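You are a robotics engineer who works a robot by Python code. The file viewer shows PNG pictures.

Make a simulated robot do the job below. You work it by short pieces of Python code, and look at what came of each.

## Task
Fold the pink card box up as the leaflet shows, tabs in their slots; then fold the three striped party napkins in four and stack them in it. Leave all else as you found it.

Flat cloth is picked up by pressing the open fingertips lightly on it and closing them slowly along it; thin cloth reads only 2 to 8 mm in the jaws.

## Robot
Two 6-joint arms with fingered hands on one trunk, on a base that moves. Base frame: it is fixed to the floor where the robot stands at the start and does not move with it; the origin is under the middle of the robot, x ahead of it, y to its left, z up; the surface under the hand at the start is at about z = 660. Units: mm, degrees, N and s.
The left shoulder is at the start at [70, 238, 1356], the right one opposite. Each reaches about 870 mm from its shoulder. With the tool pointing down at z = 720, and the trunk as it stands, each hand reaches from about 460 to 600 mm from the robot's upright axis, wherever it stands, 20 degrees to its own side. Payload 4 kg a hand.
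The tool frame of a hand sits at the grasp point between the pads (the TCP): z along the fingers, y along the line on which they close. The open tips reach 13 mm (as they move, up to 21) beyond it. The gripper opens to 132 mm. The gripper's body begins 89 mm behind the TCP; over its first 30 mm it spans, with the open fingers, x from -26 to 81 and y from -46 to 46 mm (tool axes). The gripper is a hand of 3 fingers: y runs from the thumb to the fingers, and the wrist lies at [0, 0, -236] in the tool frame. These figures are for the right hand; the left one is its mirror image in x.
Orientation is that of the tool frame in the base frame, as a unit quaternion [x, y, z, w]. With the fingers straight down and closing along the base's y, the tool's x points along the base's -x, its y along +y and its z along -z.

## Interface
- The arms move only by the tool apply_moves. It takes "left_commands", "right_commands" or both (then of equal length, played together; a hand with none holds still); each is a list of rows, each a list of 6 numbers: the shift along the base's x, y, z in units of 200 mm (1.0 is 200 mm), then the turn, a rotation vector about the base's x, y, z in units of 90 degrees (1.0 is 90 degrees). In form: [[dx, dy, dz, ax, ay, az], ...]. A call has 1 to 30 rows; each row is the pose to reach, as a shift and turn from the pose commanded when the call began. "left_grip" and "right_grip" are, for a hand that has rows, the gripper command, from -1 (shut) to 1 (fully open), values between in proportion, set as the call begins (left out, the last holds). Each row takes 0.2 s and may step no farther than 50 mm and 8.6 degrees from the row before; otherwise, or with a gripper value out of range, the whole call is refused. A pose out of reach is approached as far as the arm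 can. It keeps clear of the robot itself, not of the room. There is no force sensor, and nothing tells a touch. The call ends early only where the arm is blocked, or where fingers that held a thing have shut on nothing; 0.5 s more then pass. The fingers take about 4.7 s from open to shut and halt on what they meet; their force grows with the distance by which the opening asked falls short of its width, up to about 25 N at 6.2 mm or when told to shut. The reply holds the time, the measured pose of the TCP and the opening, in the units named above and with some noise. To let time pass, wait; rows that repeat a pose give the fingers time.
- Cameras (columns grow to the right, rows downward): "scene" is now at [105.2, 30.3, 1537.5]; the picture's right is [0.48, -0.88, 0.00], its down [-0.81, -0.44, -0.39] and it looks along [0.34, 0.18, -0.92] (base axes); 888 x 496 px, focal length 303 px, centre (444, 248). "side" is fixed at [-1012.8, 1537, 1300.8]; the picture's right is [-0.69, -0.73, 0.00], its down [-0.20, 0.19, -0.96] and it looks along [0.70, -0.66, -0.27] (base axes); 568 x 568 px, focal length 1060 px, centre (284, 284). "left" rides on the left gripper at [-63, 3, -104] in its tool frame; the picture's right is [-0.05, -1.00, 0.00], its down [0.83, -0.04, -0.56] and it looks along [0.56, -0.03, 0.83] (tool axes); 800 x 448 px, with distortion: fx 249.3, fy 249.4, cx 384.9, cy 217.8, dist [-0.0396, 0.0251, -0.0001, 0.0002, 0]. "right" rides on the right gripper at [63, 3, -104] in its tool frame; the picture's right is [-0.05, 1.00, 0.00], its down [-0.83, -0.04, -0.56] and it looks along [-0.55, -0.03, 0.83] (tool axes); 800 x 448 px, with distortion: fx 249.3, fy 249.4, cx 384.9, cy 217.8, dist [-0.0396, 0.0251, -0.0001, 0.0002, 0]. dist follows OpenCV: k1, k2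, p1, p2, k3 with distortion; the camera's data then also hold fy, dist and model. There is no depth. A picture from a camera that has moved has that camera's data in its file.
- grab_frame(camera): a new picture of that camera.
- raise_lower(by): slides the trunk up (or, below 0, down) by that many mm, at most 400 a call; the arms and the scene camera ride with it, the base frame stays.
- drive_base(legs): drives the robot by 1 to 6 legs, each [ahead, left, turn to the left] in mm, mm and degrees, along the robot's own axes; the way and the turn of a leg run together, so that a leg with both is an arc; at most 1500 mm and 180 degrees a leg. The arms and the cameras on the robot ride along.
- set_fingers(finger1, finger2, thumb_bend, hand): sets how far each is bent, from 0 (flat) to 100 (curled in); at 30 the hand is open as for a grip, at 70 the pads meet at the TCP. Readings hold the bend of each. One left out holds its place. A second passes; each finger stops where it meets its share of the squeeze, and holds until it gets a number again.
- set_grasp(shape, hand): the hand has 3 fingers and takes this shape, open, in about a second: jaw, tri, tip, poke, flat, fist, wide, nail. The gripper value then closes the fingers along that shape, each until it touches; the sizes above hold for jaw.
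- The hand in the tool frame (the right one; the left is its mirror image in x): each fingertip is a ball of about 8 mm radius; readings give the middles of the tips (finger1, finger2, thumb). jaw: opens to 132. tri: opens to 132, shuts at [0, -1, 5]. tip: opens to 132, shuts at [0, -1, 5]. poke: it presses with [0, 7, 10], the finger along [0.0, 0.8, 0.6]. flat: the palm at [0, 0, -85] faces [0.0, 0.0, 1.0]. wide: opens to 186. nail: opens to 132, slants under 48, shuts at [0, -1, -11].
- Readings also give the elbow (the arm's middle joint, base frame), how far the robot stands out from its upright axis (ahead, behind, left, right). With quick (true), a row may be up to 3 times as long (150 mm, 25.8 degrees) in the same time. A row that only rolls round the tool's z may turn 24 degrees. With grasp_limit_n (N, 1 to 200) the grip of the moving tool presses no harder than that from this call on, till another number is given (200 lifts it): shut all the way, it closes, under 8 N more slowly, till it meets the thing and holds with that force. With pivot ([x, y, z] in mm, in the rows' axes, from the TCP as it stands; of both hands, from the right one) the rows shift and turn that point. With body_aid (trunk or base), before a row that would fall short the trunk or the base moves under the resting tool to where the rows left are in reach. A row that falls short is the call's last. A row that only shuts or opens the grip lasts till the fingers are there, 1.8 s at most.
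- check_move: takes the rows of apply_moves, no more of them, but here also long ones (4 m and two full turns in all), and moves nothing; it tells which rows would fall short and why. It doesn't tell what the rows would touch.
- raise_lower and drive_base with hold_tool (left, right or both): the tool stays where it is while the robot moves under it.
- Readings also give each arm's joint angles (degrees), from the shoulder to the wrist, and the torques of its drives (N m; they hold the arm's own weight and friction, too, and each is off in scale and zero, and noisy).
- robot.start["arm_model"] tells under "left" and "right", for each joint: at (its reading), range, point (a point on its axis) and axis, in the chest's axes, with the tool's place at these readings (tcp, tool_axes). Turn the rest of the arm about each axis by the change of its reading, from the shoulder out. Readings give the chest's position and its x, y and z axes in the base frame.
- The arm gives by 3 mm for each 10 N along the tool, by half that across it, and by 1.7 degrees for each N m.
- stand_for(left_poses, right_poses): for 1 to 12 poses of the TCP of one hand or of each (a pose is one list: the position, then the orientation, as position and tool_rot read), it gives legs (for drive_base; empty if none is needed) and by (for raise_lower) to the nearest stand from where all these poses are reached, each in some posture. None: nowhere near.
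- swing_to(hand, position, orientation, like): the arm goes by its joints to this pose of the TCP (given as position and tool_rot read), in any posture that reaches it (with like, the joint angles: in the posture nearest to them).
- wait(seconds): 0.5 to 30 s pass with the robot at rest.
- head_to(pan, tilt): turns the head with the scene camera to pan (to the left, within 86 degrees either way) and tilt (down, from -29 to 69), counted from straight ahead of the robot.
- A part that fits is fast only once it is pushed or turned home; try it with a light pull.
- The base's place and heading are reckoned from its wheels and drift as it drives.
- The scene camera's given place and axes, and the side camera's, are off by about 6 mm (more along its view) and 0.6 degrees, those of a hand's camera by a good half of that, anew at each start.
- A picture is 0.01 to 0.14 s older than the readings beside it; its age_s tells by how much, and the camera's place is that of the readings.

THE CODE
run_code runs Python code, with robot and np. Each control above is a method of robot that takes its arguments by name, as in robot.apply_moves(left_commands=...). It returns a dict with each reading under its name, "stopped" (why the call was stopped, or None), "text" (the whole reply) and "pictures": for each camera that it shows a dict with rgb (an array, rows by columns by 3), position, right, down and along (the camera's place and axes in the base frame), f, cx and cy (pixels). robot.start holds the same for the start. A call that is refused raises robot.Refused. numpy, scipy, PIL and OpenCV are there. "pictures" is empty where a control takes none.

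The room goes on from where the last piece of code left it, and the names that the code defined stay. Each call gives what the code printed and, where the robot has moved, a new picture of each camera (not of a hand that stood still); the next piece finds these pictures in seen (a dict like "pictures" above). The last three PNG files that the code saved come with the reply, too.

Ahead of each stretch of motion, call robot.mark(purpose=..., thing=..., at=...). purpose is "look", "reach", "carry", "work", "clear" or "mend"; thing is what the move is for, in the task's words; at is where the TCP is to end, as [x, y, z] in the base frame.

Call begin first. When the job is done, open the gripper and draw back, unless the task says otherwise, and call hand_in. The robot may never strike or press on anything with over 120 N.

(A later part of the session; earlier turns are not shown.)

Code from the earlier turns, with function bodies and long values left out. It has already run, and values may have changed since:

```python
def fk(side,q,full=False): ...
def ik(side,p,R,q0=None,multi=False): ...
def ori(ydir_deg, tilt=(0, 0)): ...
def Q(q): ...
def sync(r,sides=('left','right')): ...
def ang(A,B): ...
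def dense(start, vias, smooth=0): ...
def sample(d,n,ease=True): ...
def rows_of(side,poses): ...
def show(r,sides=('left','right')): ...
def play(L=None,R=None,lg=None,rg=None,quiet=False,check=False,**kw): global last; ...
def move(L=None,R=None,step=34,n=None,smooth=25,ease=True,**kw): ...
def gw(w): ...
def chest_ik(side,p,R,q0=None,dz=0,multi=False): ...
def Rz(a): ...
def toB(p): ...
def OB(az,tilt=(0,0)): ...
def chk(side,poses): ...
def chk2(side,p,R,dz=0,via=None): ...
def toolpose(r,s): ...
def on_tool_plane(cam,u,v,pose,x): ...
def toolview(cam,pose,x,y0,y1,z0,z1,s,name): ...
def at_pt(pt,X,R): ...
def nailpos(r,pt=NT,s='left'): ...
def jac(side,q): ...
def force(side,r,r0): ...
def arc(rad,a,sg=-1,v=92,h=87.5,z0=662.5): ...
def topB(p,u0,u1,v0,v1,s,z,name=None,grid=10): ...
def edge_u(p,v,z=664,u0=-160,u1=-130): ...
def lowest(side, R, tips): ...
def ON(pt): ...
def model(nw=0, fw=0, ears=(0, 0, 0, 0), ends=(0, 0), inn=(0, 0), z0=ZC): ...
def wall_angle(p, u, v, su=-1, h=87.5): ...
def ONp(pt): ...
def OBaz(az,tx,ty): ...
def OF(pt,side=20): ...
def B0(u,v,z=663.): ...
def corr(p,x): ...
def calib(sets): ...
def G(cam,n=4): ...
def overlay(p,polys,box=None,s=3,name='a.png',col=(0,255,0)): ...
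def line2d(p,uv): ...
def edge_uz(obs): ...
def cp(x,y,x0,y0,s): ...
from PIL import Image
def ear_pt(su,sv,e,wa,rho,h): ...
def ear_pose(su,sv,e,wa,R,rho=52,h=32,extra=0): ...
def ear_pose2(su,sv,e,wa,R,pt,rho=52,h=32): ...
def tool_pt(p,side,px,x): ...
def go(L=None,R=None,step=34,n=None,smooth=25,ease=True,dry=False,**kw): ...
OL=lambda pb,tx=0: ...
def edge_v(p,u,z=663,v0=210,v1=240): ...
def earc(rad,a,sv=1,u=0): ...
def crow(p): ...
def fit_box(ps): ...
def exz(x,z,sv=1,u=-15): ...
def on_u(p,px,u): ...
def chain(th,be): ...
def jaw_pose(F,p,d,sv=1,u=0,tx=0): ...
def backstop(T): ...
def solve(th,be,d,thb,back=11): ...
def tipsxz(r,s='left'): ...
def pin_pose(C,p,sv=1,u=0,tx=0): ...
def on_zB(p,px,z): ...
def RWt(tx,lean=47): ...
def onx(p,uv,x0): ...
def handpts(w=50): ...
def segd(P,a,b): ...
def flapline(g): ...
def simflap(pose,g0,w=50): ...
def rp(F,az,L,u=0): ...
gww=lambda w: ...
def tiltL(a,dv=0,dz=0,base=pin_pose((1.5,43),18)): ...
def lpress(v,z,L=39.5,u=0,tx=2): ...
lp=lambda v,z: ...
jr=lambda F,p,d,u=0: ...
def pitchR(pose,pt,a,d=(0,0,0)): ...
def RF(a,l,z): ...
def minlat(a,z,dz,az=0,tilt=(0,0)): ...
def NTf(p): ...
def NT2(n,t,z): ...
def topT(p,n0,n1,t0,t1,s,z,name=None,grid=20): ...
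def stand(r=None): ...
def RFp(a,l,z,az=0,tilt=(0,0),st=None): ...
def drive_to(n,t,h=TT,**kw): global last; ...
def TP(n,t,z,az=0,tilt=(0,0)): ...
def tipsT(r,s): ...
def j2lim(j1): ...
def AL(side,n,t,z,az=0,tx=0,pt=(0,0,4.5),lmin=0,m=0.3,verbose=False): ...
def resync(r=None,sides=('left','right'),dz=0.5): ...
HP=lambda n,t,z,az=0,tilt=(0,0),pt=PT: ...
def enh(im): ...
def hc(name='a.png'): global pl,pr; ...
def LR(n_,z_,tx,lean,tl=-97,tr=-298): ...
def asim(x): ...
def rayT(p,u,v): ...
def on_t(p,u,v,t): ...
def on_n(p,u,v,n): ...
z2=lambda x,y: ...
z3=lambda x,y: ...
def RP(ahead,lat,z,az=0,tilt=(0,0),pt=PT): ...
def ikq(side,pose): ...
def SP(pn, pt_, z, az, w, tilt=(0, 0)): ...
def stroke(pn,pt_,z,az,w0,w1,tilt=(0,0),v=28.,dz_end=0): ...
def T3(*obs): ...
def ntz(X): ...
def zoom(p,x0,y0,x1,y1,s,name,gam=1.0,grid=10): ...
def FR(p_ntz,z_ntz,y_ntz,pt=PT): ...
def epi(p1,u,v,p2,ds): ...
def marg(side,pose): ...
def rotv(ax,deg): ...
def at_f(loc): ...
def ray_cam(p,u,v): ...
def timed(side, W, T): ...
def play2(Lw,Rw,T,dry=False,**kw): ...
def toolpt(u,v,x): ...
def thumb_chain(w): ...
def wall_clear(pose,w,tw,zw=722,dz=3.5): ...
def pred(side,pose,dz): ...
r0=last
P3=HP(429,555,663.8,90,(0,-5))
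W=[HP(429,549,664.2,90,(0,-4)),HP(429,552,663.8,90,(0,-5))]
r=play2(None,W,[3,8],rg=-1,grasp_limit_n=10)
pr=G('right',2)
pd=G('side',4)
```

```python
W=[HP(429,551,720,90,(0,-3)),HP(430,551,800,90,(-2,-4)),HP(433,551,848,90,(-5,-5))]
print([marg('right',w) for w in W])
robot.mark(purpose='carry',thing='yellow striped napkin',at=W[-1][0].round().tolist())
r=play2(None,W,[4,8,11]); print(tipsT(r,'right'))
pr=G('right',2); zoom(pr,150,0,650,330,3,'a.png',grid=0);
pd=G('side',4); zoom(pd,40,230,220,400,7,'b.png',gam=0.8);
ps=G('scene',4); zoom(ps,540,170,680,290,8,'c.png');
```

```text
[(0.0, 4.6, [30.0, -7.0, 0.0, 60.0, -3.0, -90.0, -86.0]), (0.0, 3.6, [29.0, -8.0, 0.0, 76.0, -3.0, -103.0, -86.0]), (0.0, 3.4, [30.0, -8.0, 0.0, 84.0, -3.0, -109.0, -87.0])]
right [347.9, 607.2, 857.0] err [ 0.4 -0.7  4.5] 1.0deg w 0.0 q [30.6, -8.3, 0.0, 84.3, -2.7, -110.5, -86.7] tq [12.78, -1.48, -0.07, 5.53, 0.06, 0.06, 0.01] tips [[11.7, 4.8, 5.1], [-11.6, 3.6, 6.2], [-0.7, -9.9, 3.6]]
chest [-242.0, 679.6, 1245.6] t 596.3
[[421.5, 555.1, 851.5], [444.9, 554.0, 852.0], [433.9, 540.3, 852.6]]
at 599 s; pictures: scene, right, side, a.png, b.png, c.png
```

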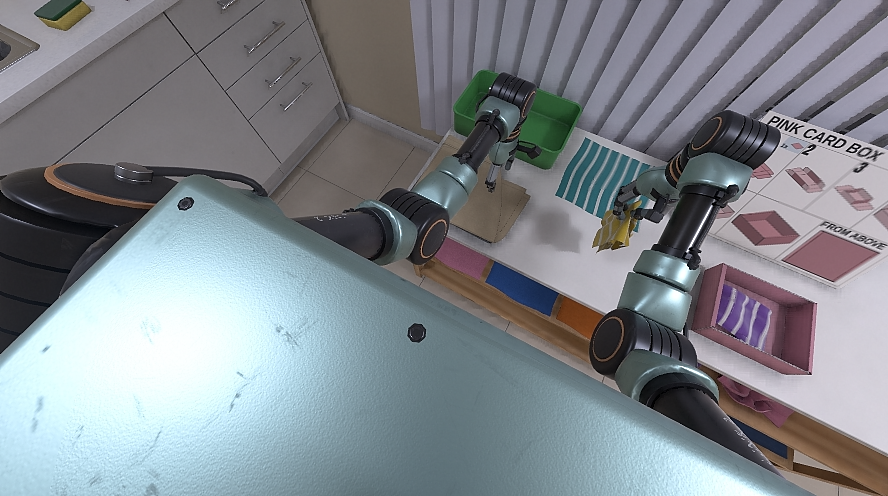

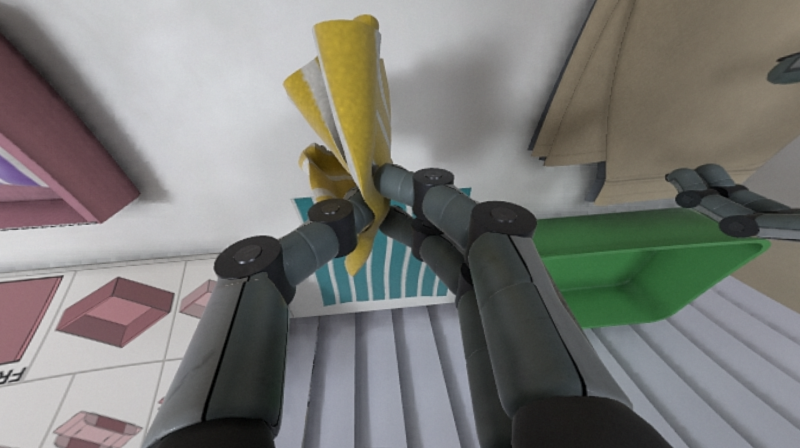

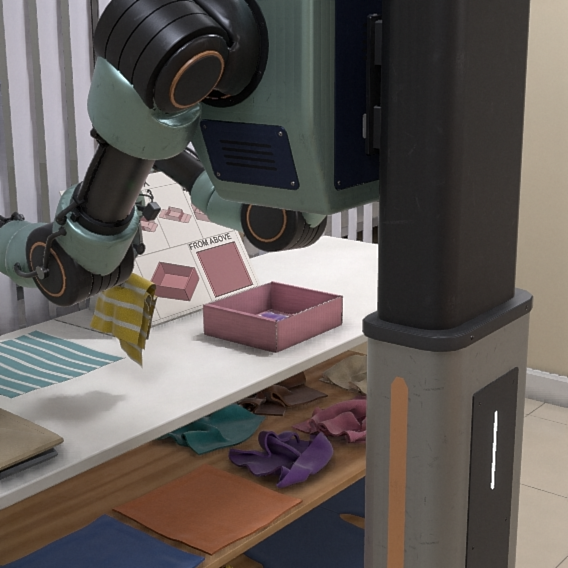

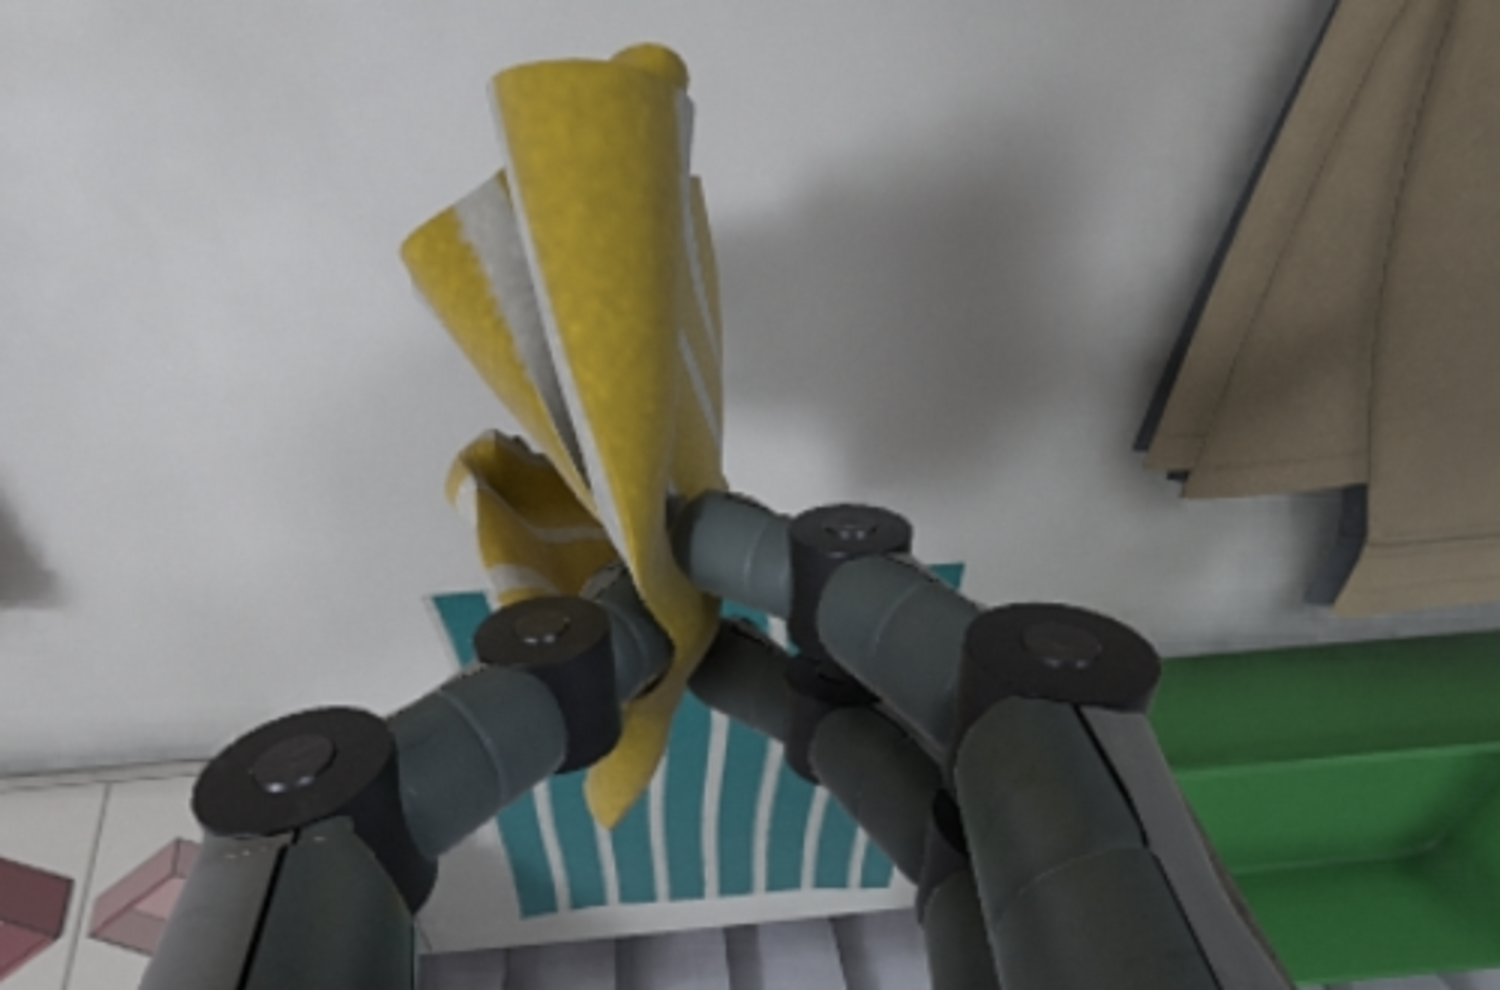

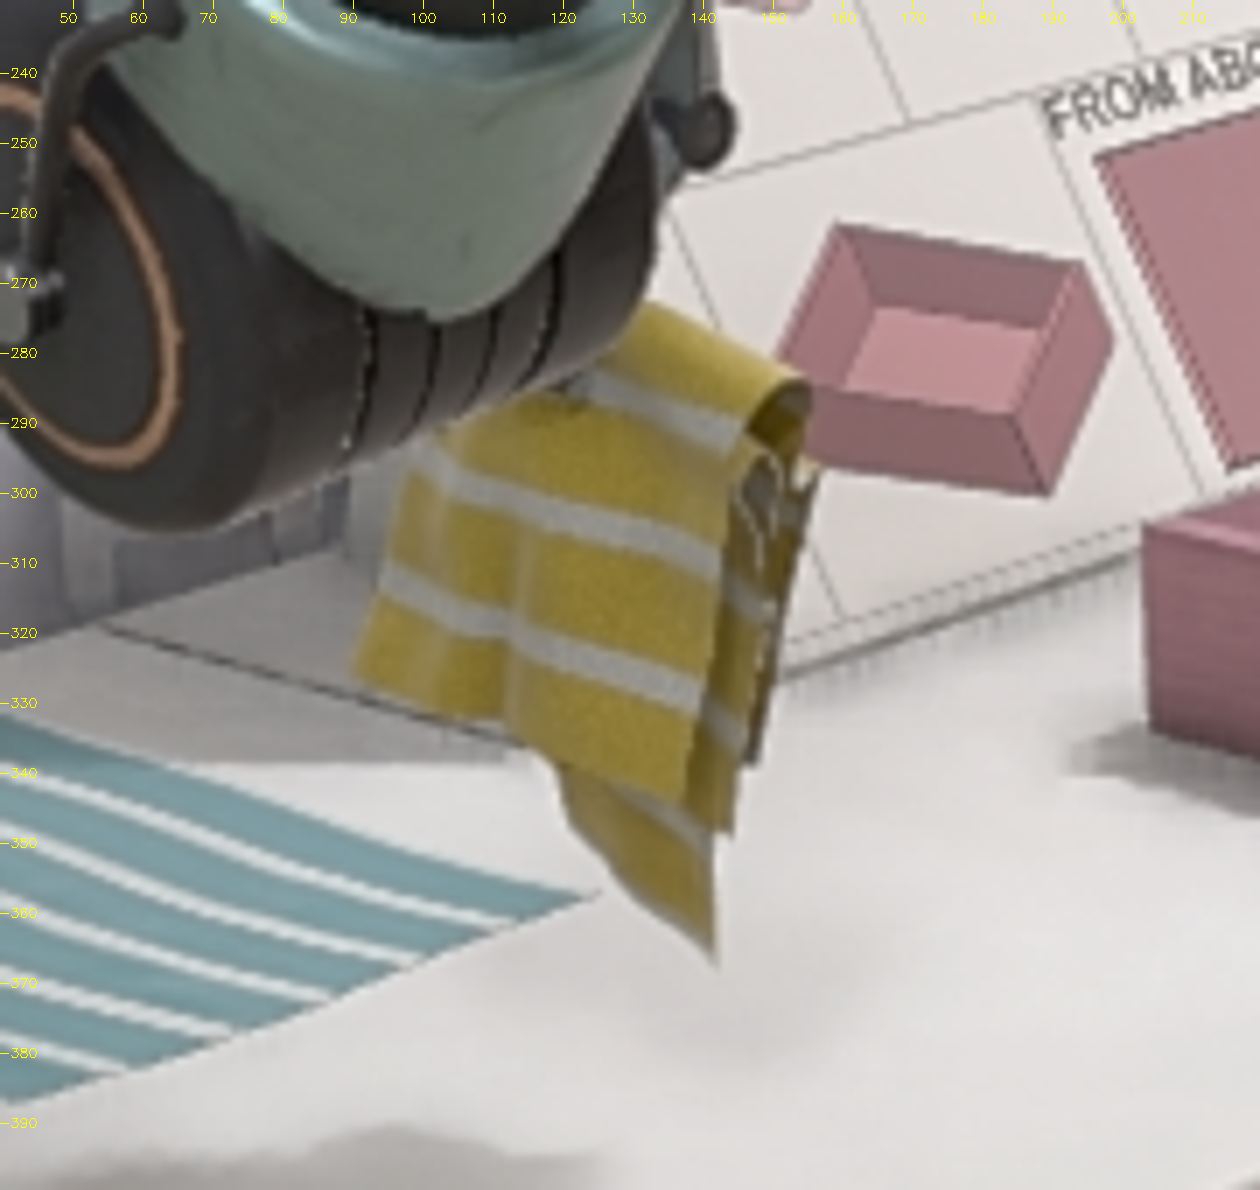

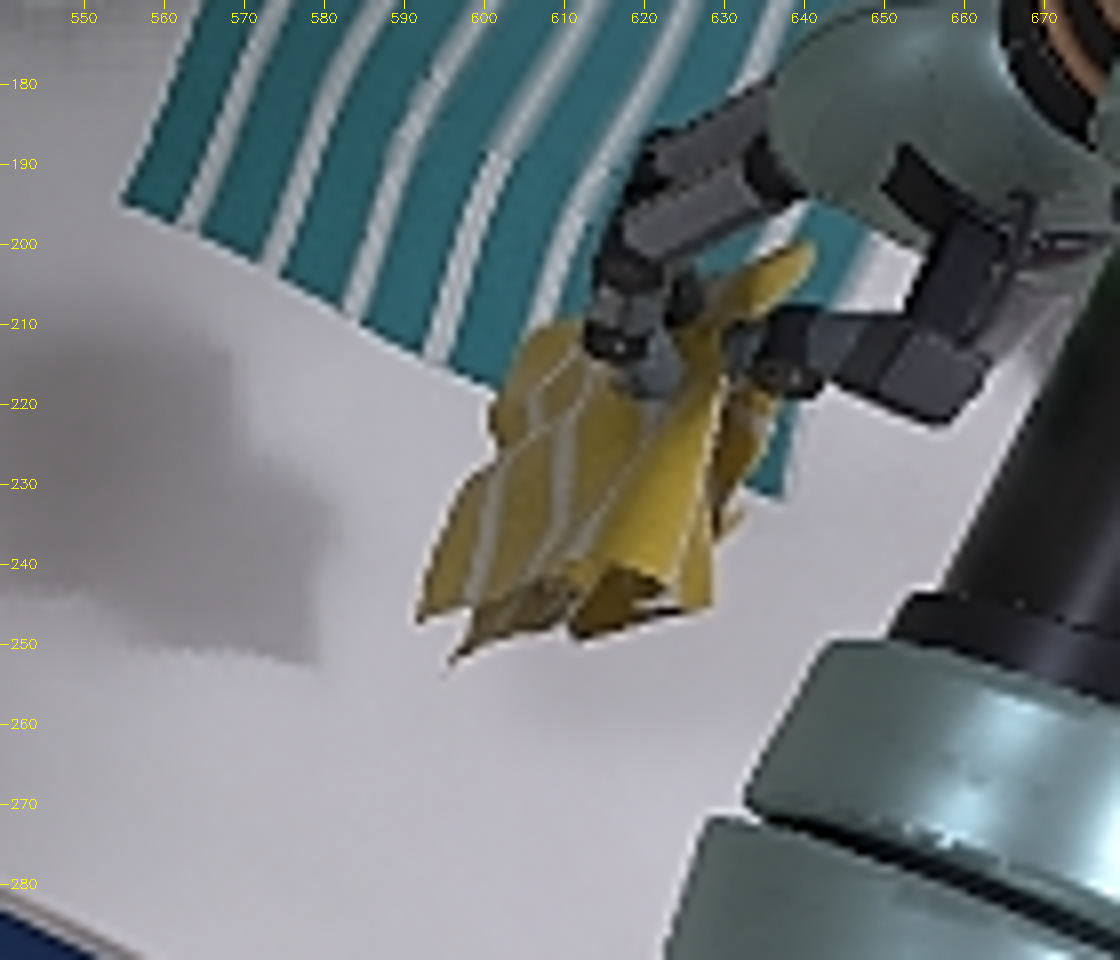

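```python
S=dict(A=(137,343.5),B=(144,348.5),C=(142,368),D=(147,339),farA=(90,325))
Cs=dict(a=(591.5,247.5),b=(595.3,252.8),c=(611,249.5),d=(628.5,245.5),e=(600.5,222),f=(632,234))
for k,s in S.items():
    for j,c in Cs.items():
        X,e=T3((pd,*s),(ps,*c)); er=np.abs(e).max()
        if er<2.5: print(k,j,ntz(X),round(er,1))
pl=G('left',3); zoom(pl,200,0,600,200,3,'a.png',grid=20)
zoom(pd,80,265,170,375,11,'b.png',gam=0.7);
```

```text
A a [382.1 561.4 754.9] 0.8
B b [381.8 545.9 742.1] 0.3
B c [420.3 508.8 723.7] 0.5
B d [466.7 464.7 701.9] 1.0
C b [404.8 533.1 700.7] 1.8
C c [446.5 493.3 679.8] 2.0
D b [369.1 551.2 762.2] 0.6
D c [406.1 515.5 745.1] 0.8
D d [450.5 473.  724.8] 1.2
at 599 s; pictures: a.png, b.png
```

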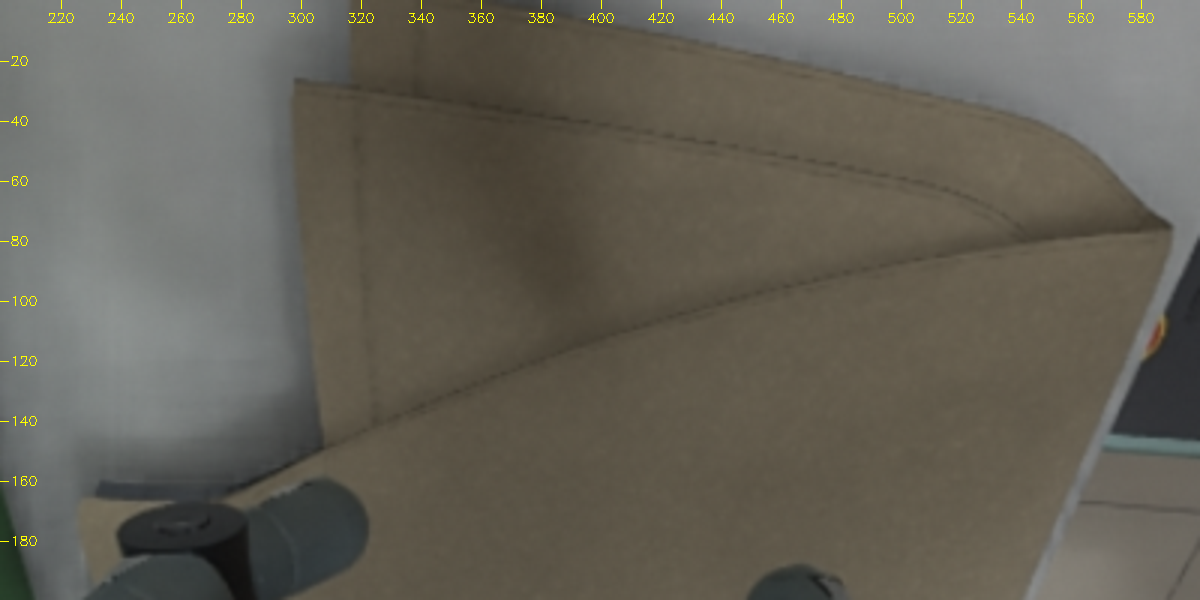

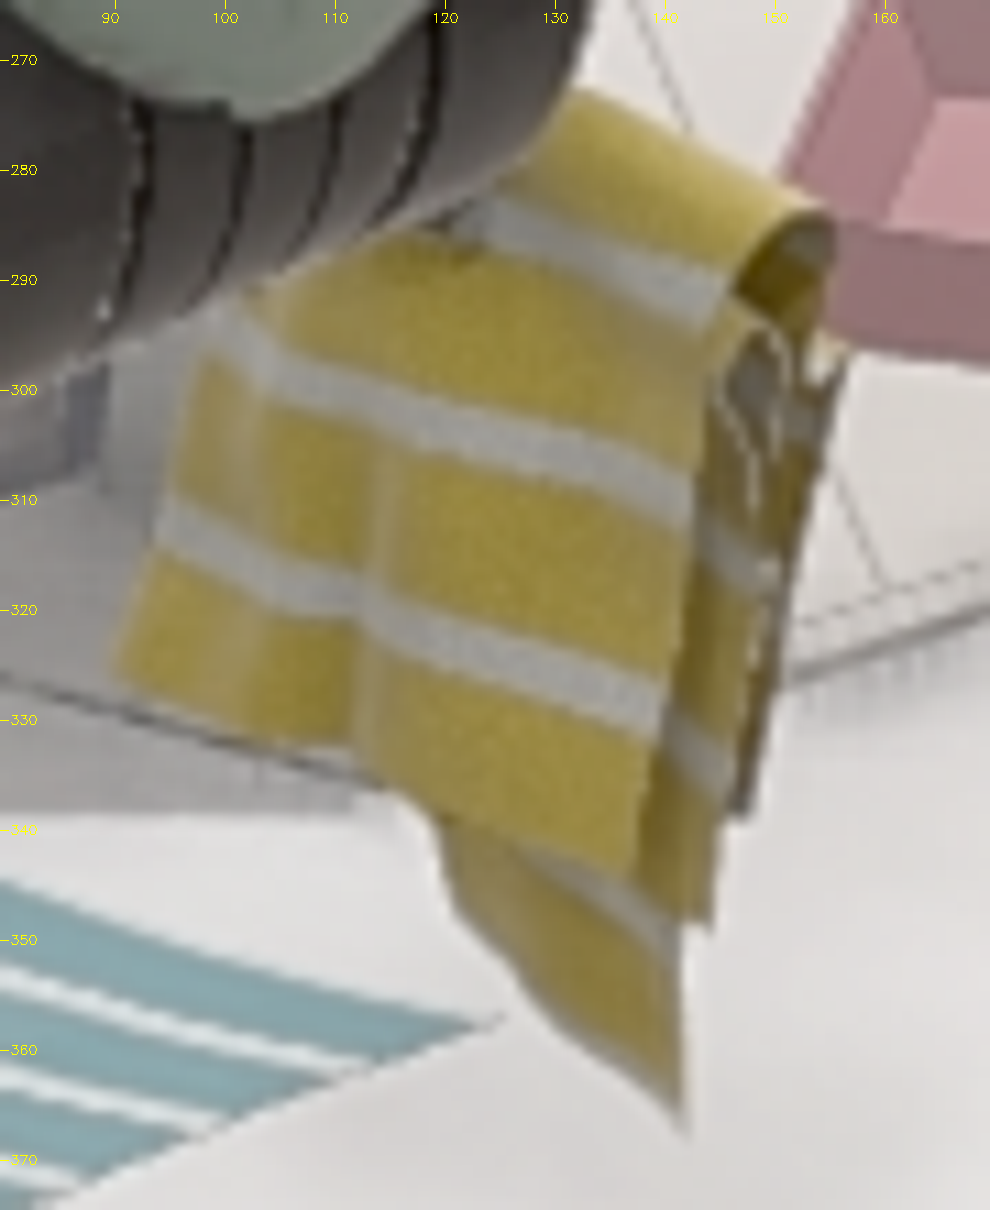

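```python
P=HP(445,551,880,90,(-8,-6)); print(marg('right',P))
robot.mark(purpose='carry',thing='yellow striped napkin to the box',at=NT2(442,232,884).round().tolist())
r=go(R=[P],n=3)
r=drive_to(-148,398); resync()
ps=G('scene',4); pr=G('right',3); pd=G('side',4)
print(tipsT(r,'right'))
Image.fromarray(np.hstack([topT(ps,310,540,30,280,3,722,None,20),topT(pr,310,540,30,280,3,722,None,20)])).save('b.png')
zoom(pd,180,190,360,370,6,'a.png',gam=0.8); zoom(ps,560,170,700,310,8,'c.png');
```

```text
(0.0, 4.2, [32.0, -8.0, 0.0, 87.0, -2.0, -111.0, -86.0])
right [359.4, 608.6, 888.9] err [ 0.2 -0.9  4.5] 1.0deg w 0.0 q [32.5, -7.8, 0.0, 87.1, -1.2, -112.2, -86.4] tq [12.45, -2.32, 0.03, 6.16, -0.02, 0.02, -0.04] tips [[11.7, 4.8, 5.1], [-11.6, 3.6, 6.2], [-0.7, -9.9, 3.6]]
chest [-242.1, 679.6, 1245.6] t 599.8
leg [-3.9, -309.5, -0.4] now [-150.1  396.9] 8.9 None
left [361.9, 593.7, 774.2] err [ 1.9  2.  -0.3] 1.2deg w 61.3 q [34.3, -11.3, 0.0, 62.3, -6.3, -95.7, 6.3] tq [17.4, -3.06, 0.49, 4.17, 0.0, -0.08, -0.03] tips [[-11.5, 39.3, 6.6], [11.7, 38.0, 5.8], [-0.5, -40.5, 4.4]]
right [402.0, 304.8, 888.5] err [2.2 2.2 4.1] 1.0deg w 0.0 q [32.4, -7.8, 0.0, 87.2, -1.2, -112.2, -86.4] tq [12.42, -1.72, -0.06, 6.03, 0.13, 0.02, -0.04] tips [[11.7, 4.8, 5.1], [-11.6, 3.6, 6.2], [-0.7, -9.9, 3.6]]
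chest [-199.5, 373.1, 1245.6] t 602.9
[[431.2, 248.1, 882.5], [454.4, 247.0, 884.2], [443.5, 233.3, 884.0]]
at 605 s; pictures: scene, right, left, side, b.png, a.png, c.png
```

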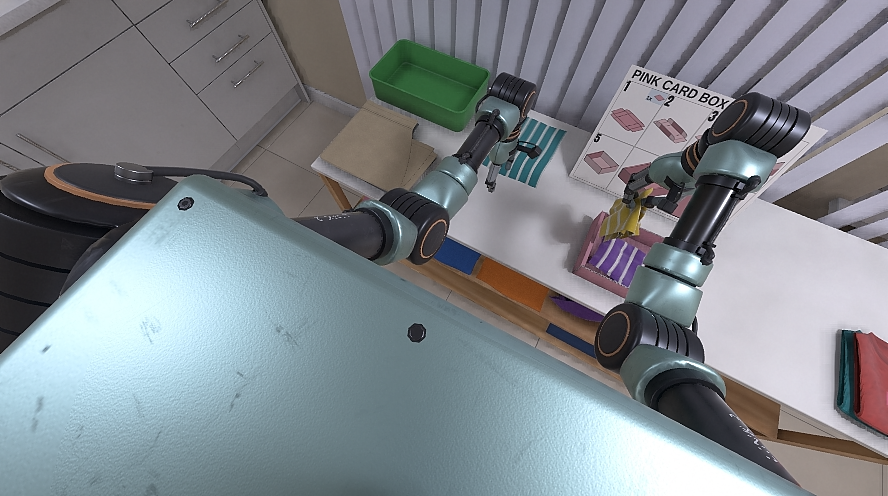

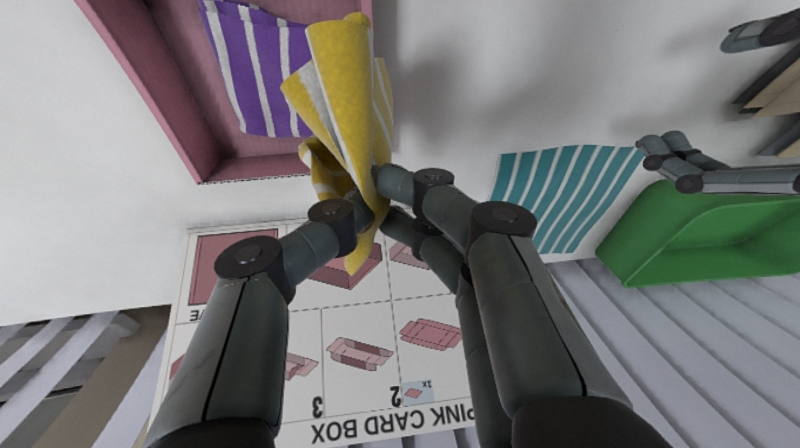

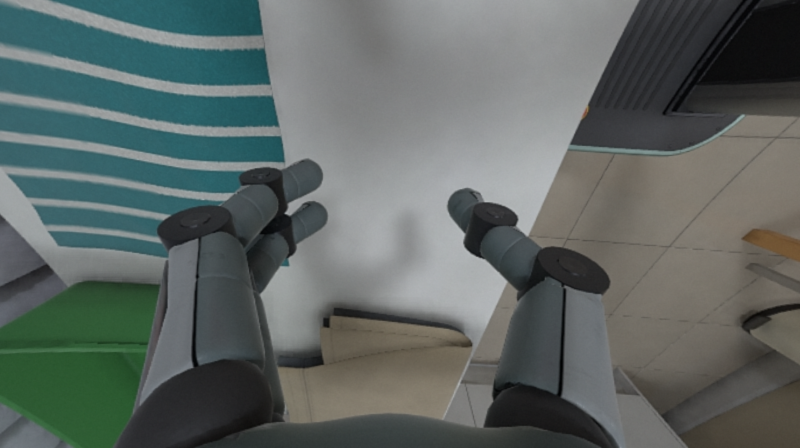

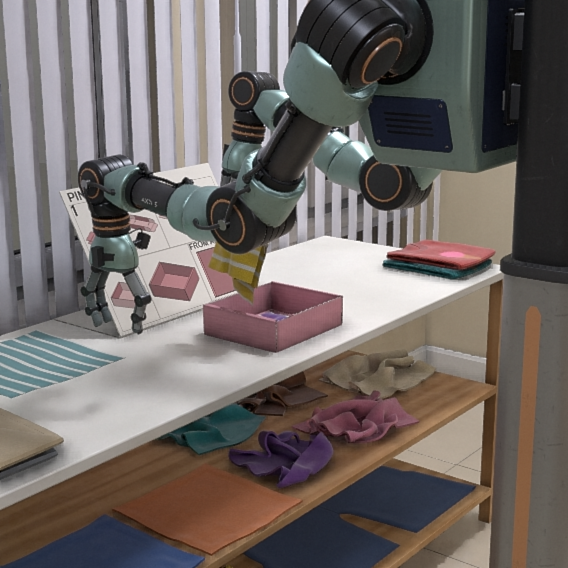

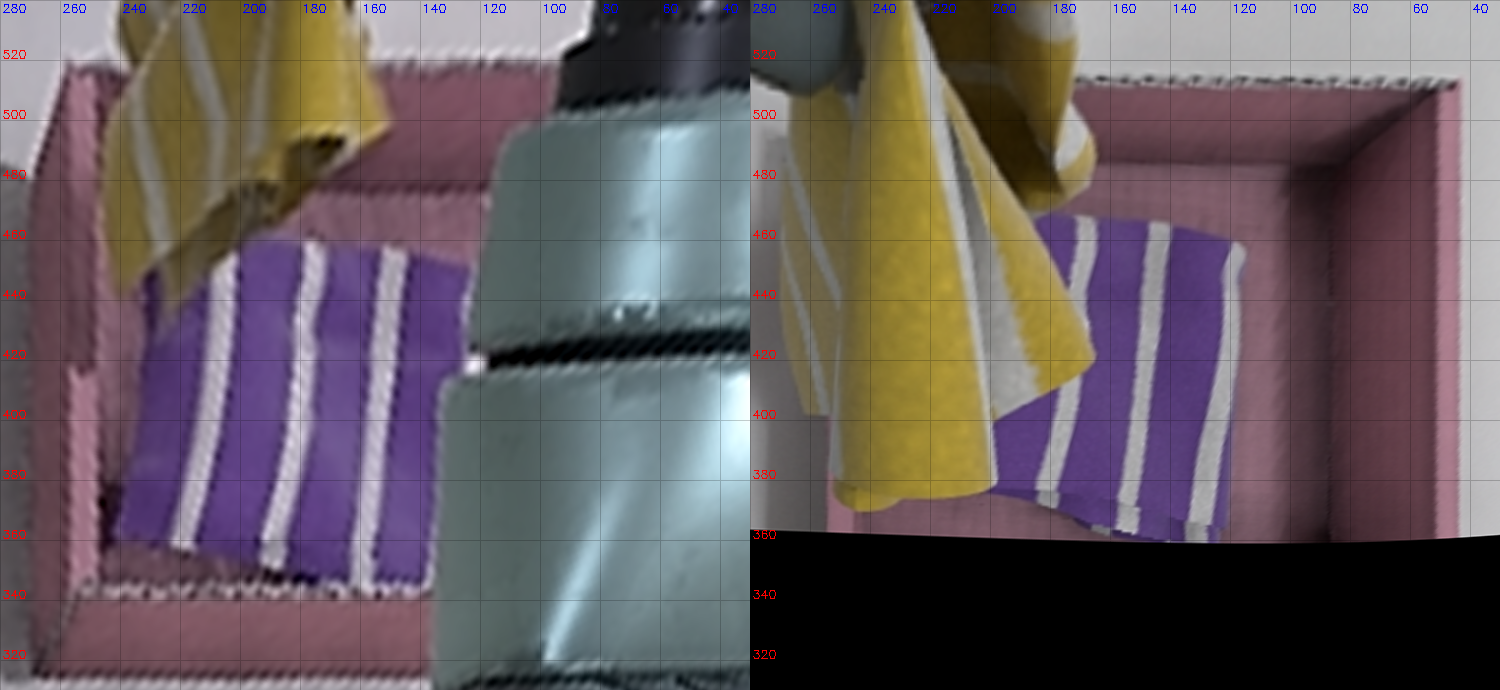

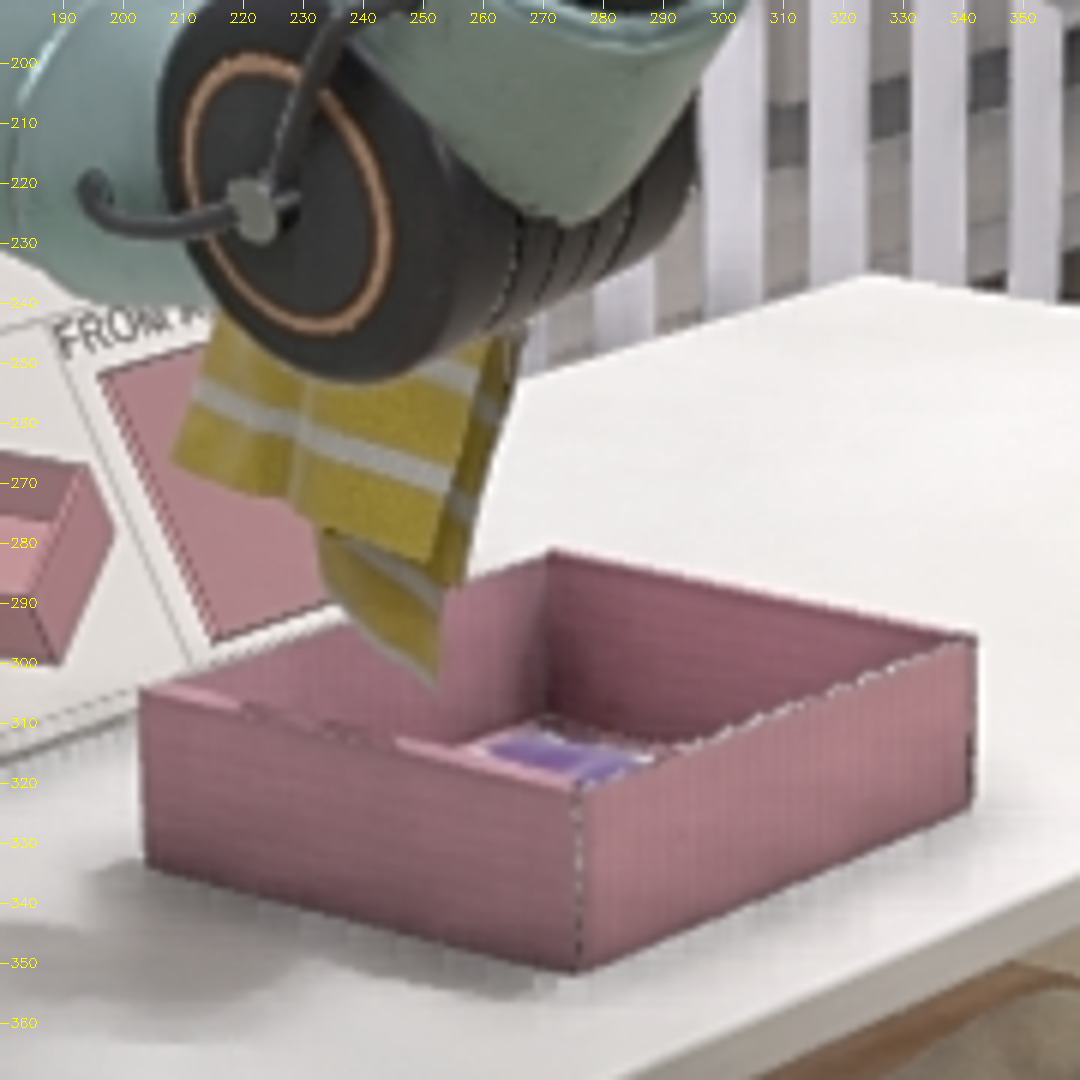

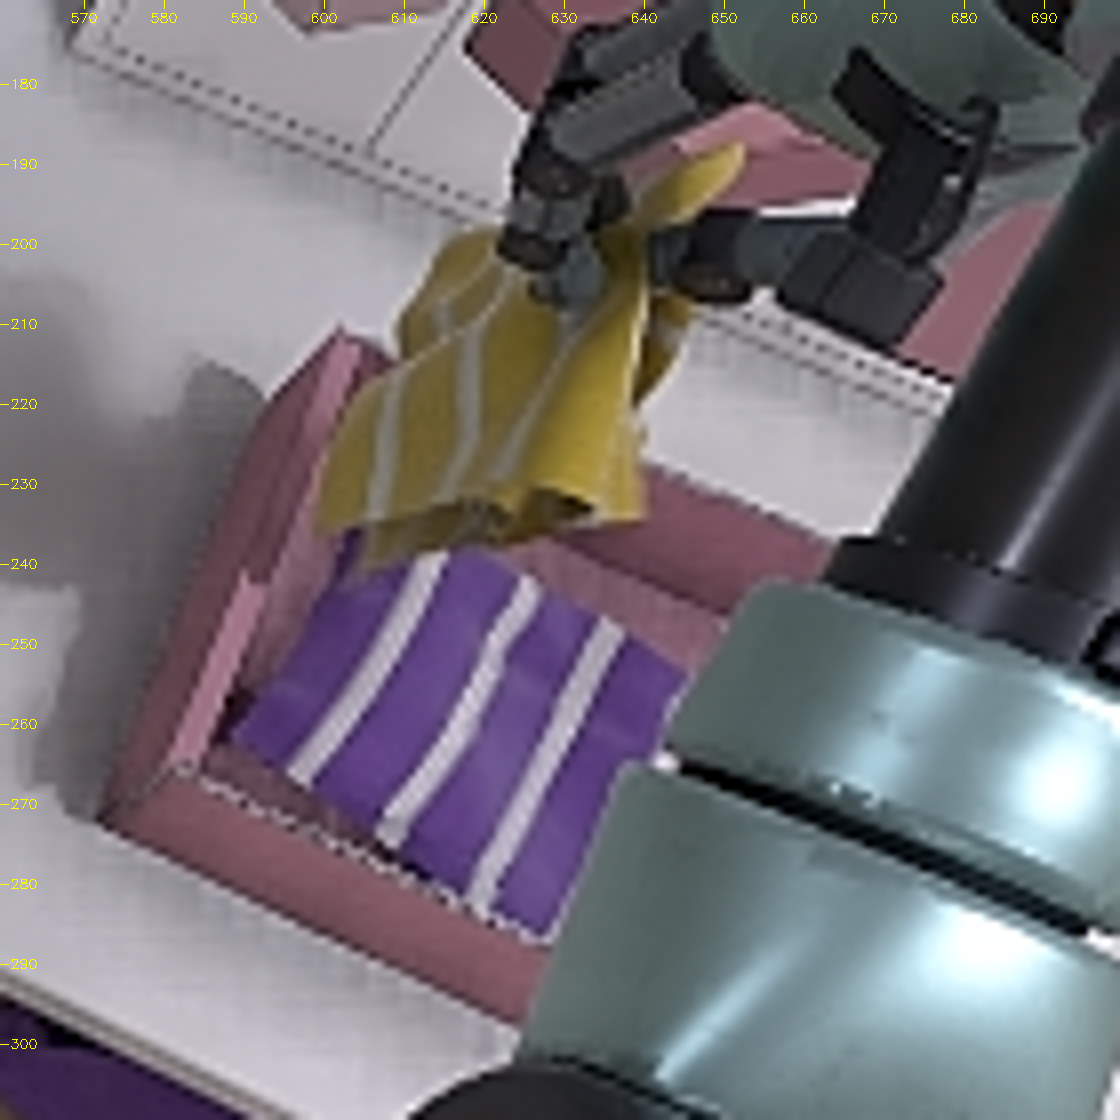

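```python
way=[(437,243,846,(-2,-8)),(434,246,815,(2,-10)),(442,238,783,(3,-14))]
W=[HP(n,t,z,90,tl) for n,t,z,tl in way]
for w in W: print(marg('right',w))
T=[3,6,9]
play2(None,W,T,dry=True)
robot.mark(purpose='carry',thing='yellow striped napkin into the box',at=W[-1][0].round().tolist())
r=play2(None,W,T); print(tipsT(r,'right'))
ps=G('scene',4); pr=G('right',3); pd=G('side',4)
zoom(pr,150,0,650,300,3,'a.png',grid=0); zoom(ps,550,180,700,310,8,'b.png'); zoom(pd,190,240,330,350,8,'c.png',gam=0.8);
```

```text
(0.0, 6.8, [33.0, -6.0, 0.0, 79.0, 3.0, -110.0, -85.0])
(0.0, 8.5, [34.0, -5.0, 0.0, 71.0, 6.0, -107.0, -85.0])
(0.0, 12.3, [36.0, -1.0, 0.0, 63.0, 13.0, -100.0, -86.0])
in reach
right [403.1, 299.6, 791.6] err [0.2 0.6 4.2] 1.0deg w 0.0 q [36.1, -1.3, 0.0, 62.5, 13.5, -101.9, -86.3] tq [14.22, -0.73, -0.07, 5.7, 0.13, 0.0, -0.07] tips [[11.7, 4.8, 5.1], [-11.6, 3.6, 6.2], [-0.7, -9.9, 3.6]]
chest [-199.2, 373.6, 1245.6] t 607.1
[[430.5, 243.3, 788.6], [453.7, 242.6, 785.7], [442.9, 228.8, 785.7]]
at 608 s; pictures: scene, right, side, a.png, b.png, c.png
```

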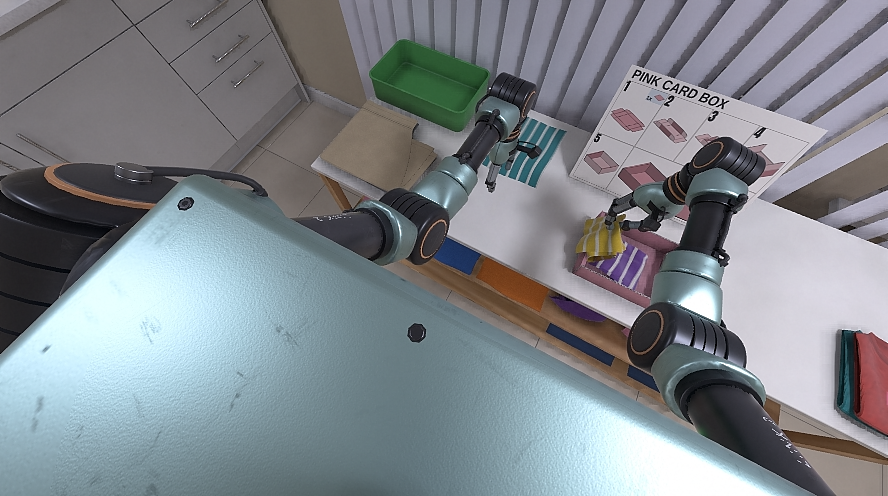

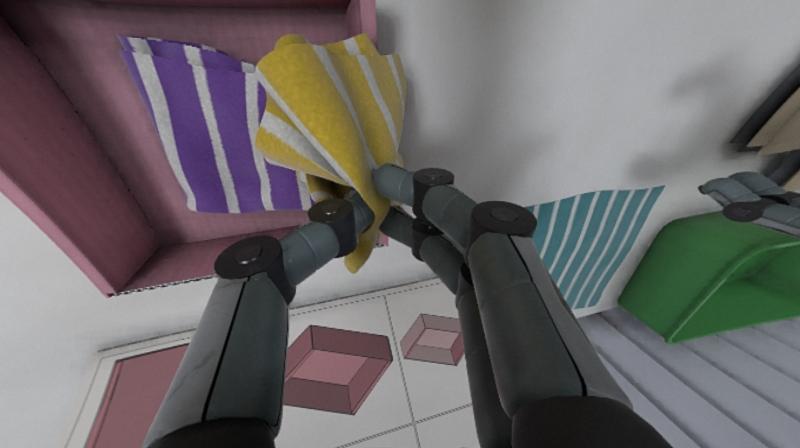

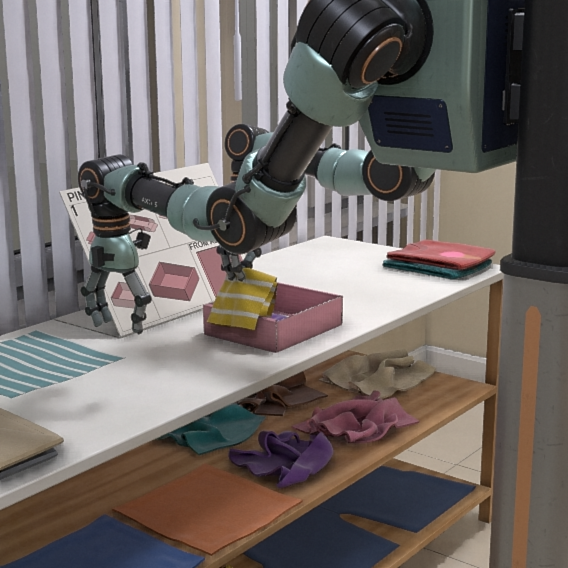

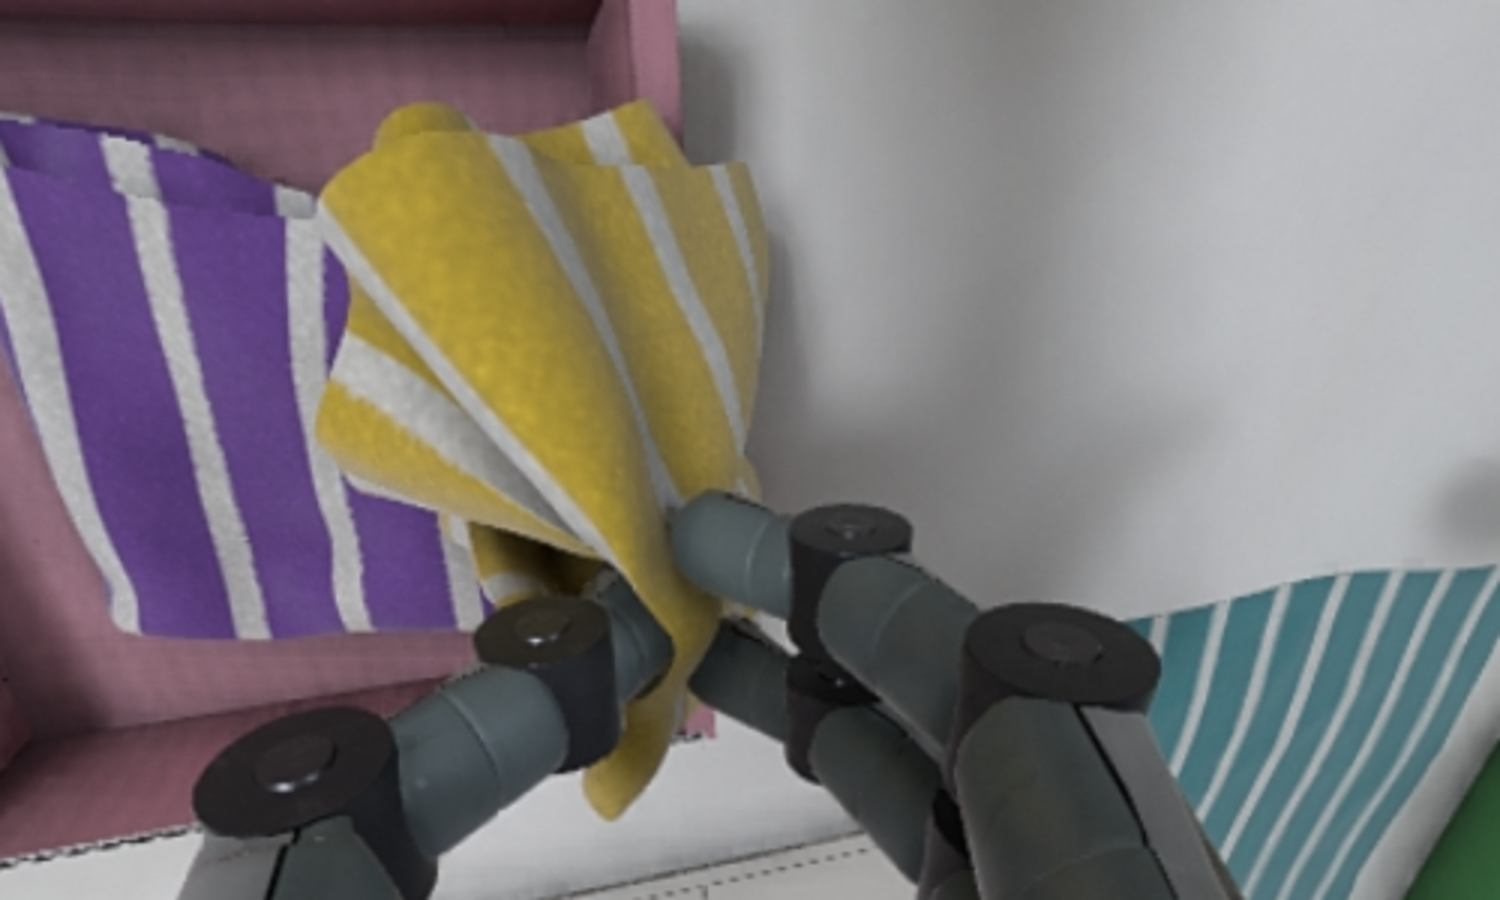

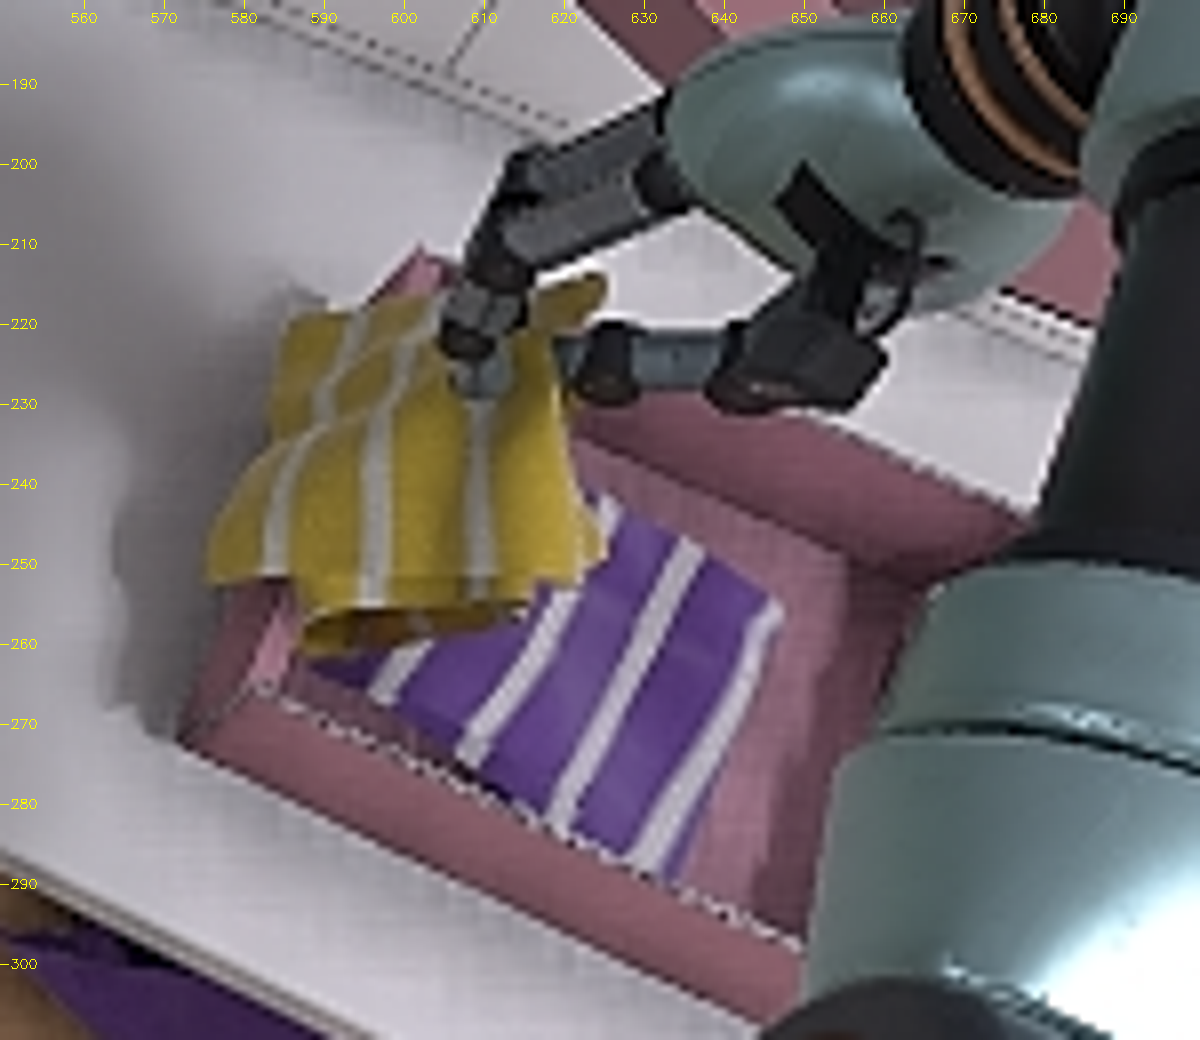

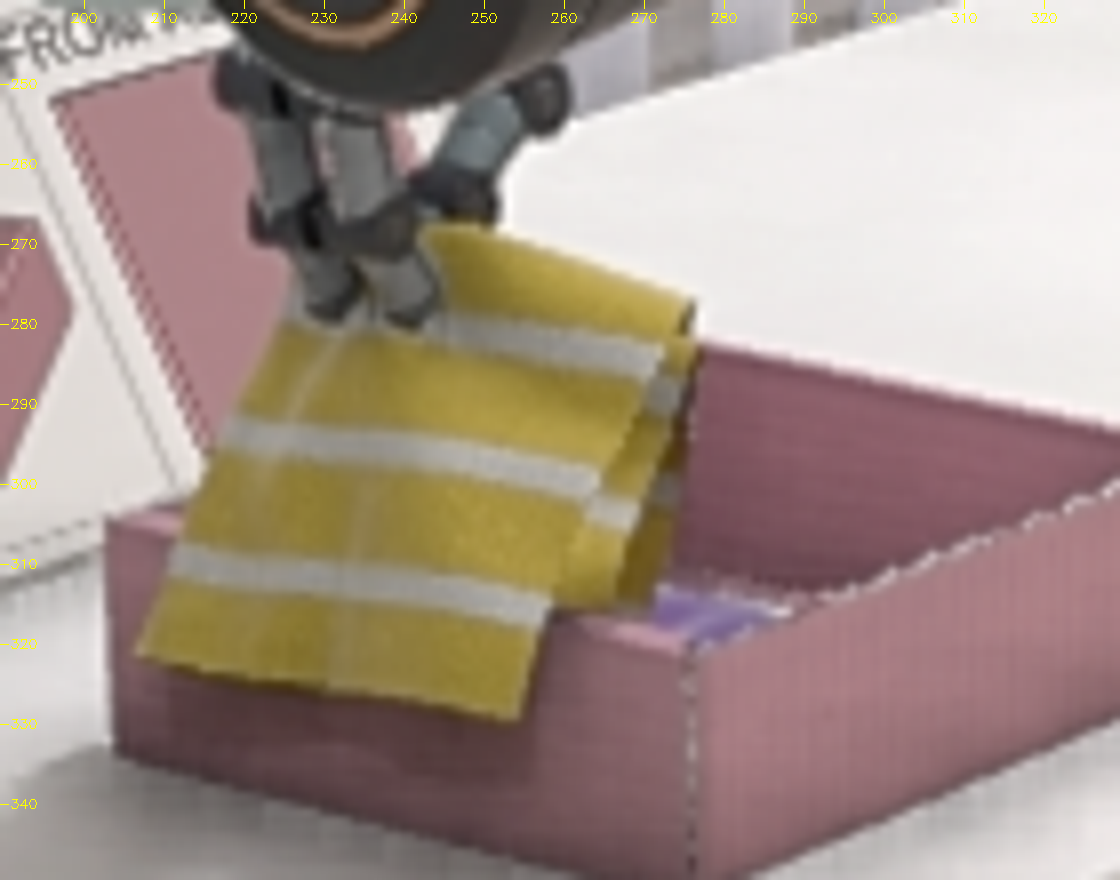

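```python
way=[(442,200,750,(3,-18)),(441,163,719,(3,-20)),(440,134,696,(3,-19))]
W=[HP(n,t,z,90,tl) for n,t,z,tl in way]
for w in W: print(marg('right',w),wall_clear(w,5,51,dz=4.2))
T=[3,6,9]
robot.mark(purpose='carry',thing='yellow striped napkin into the box',at=W[-1][0].round().tolist())
r=play2(None,W,T); print(tipsT(r,'right'))
ps=G('scene',4); pr=G('right',3); pd=G('side',4)
zoom(pr,150,0,650,300,3,'a.png',grid=0); zoom(ps,560,195,700,315,9,'b.png'); 
Image.fromarray(np.hstack([topT(ps,310,540,30,280,3,690,None,20),topT(pr,310,540,30,280,3,690,None,20)])).save('c.png')
```

```text
(0.0, 18.4, [36.0, 5.0, 0.0, 55.0, 22.0, -95.0, -91.0]) 101.8
(0.0, 23.4, [38.0, 9.0, 0.0, 45.0, 27.0, -88.0, -97.0]) 52.0
(0.0, 26.3, [41.0, 11.0, 0.0, 36.0, 27.0, -83.0, -102.0]) 16.9
right [416.5, 195.8, 703.9] err [0.4 0.4 3.7] 1.1deg w 0.0 q [41.2, 11.0, 0.0, 35.2, 26.8, -84.1, -102.1] tq [13.46, 2.04, -0.03, 5.83, 0.15, -0.24, 0.03] tips [[11.7, 4.8, 5.1], [-11.6, 3.6, 6.2], [-0.7, -9.9, 3.6]]
chest [-199.6, 373.6, 1245.6] t 609.9
[[428.6, 138.8, 701.4], [451.8, 138.5, 698.5], [441.1, 124.7, 697.2]]
at 610 s; pictures: scene, right, side, a.png, b.png, c.png
```

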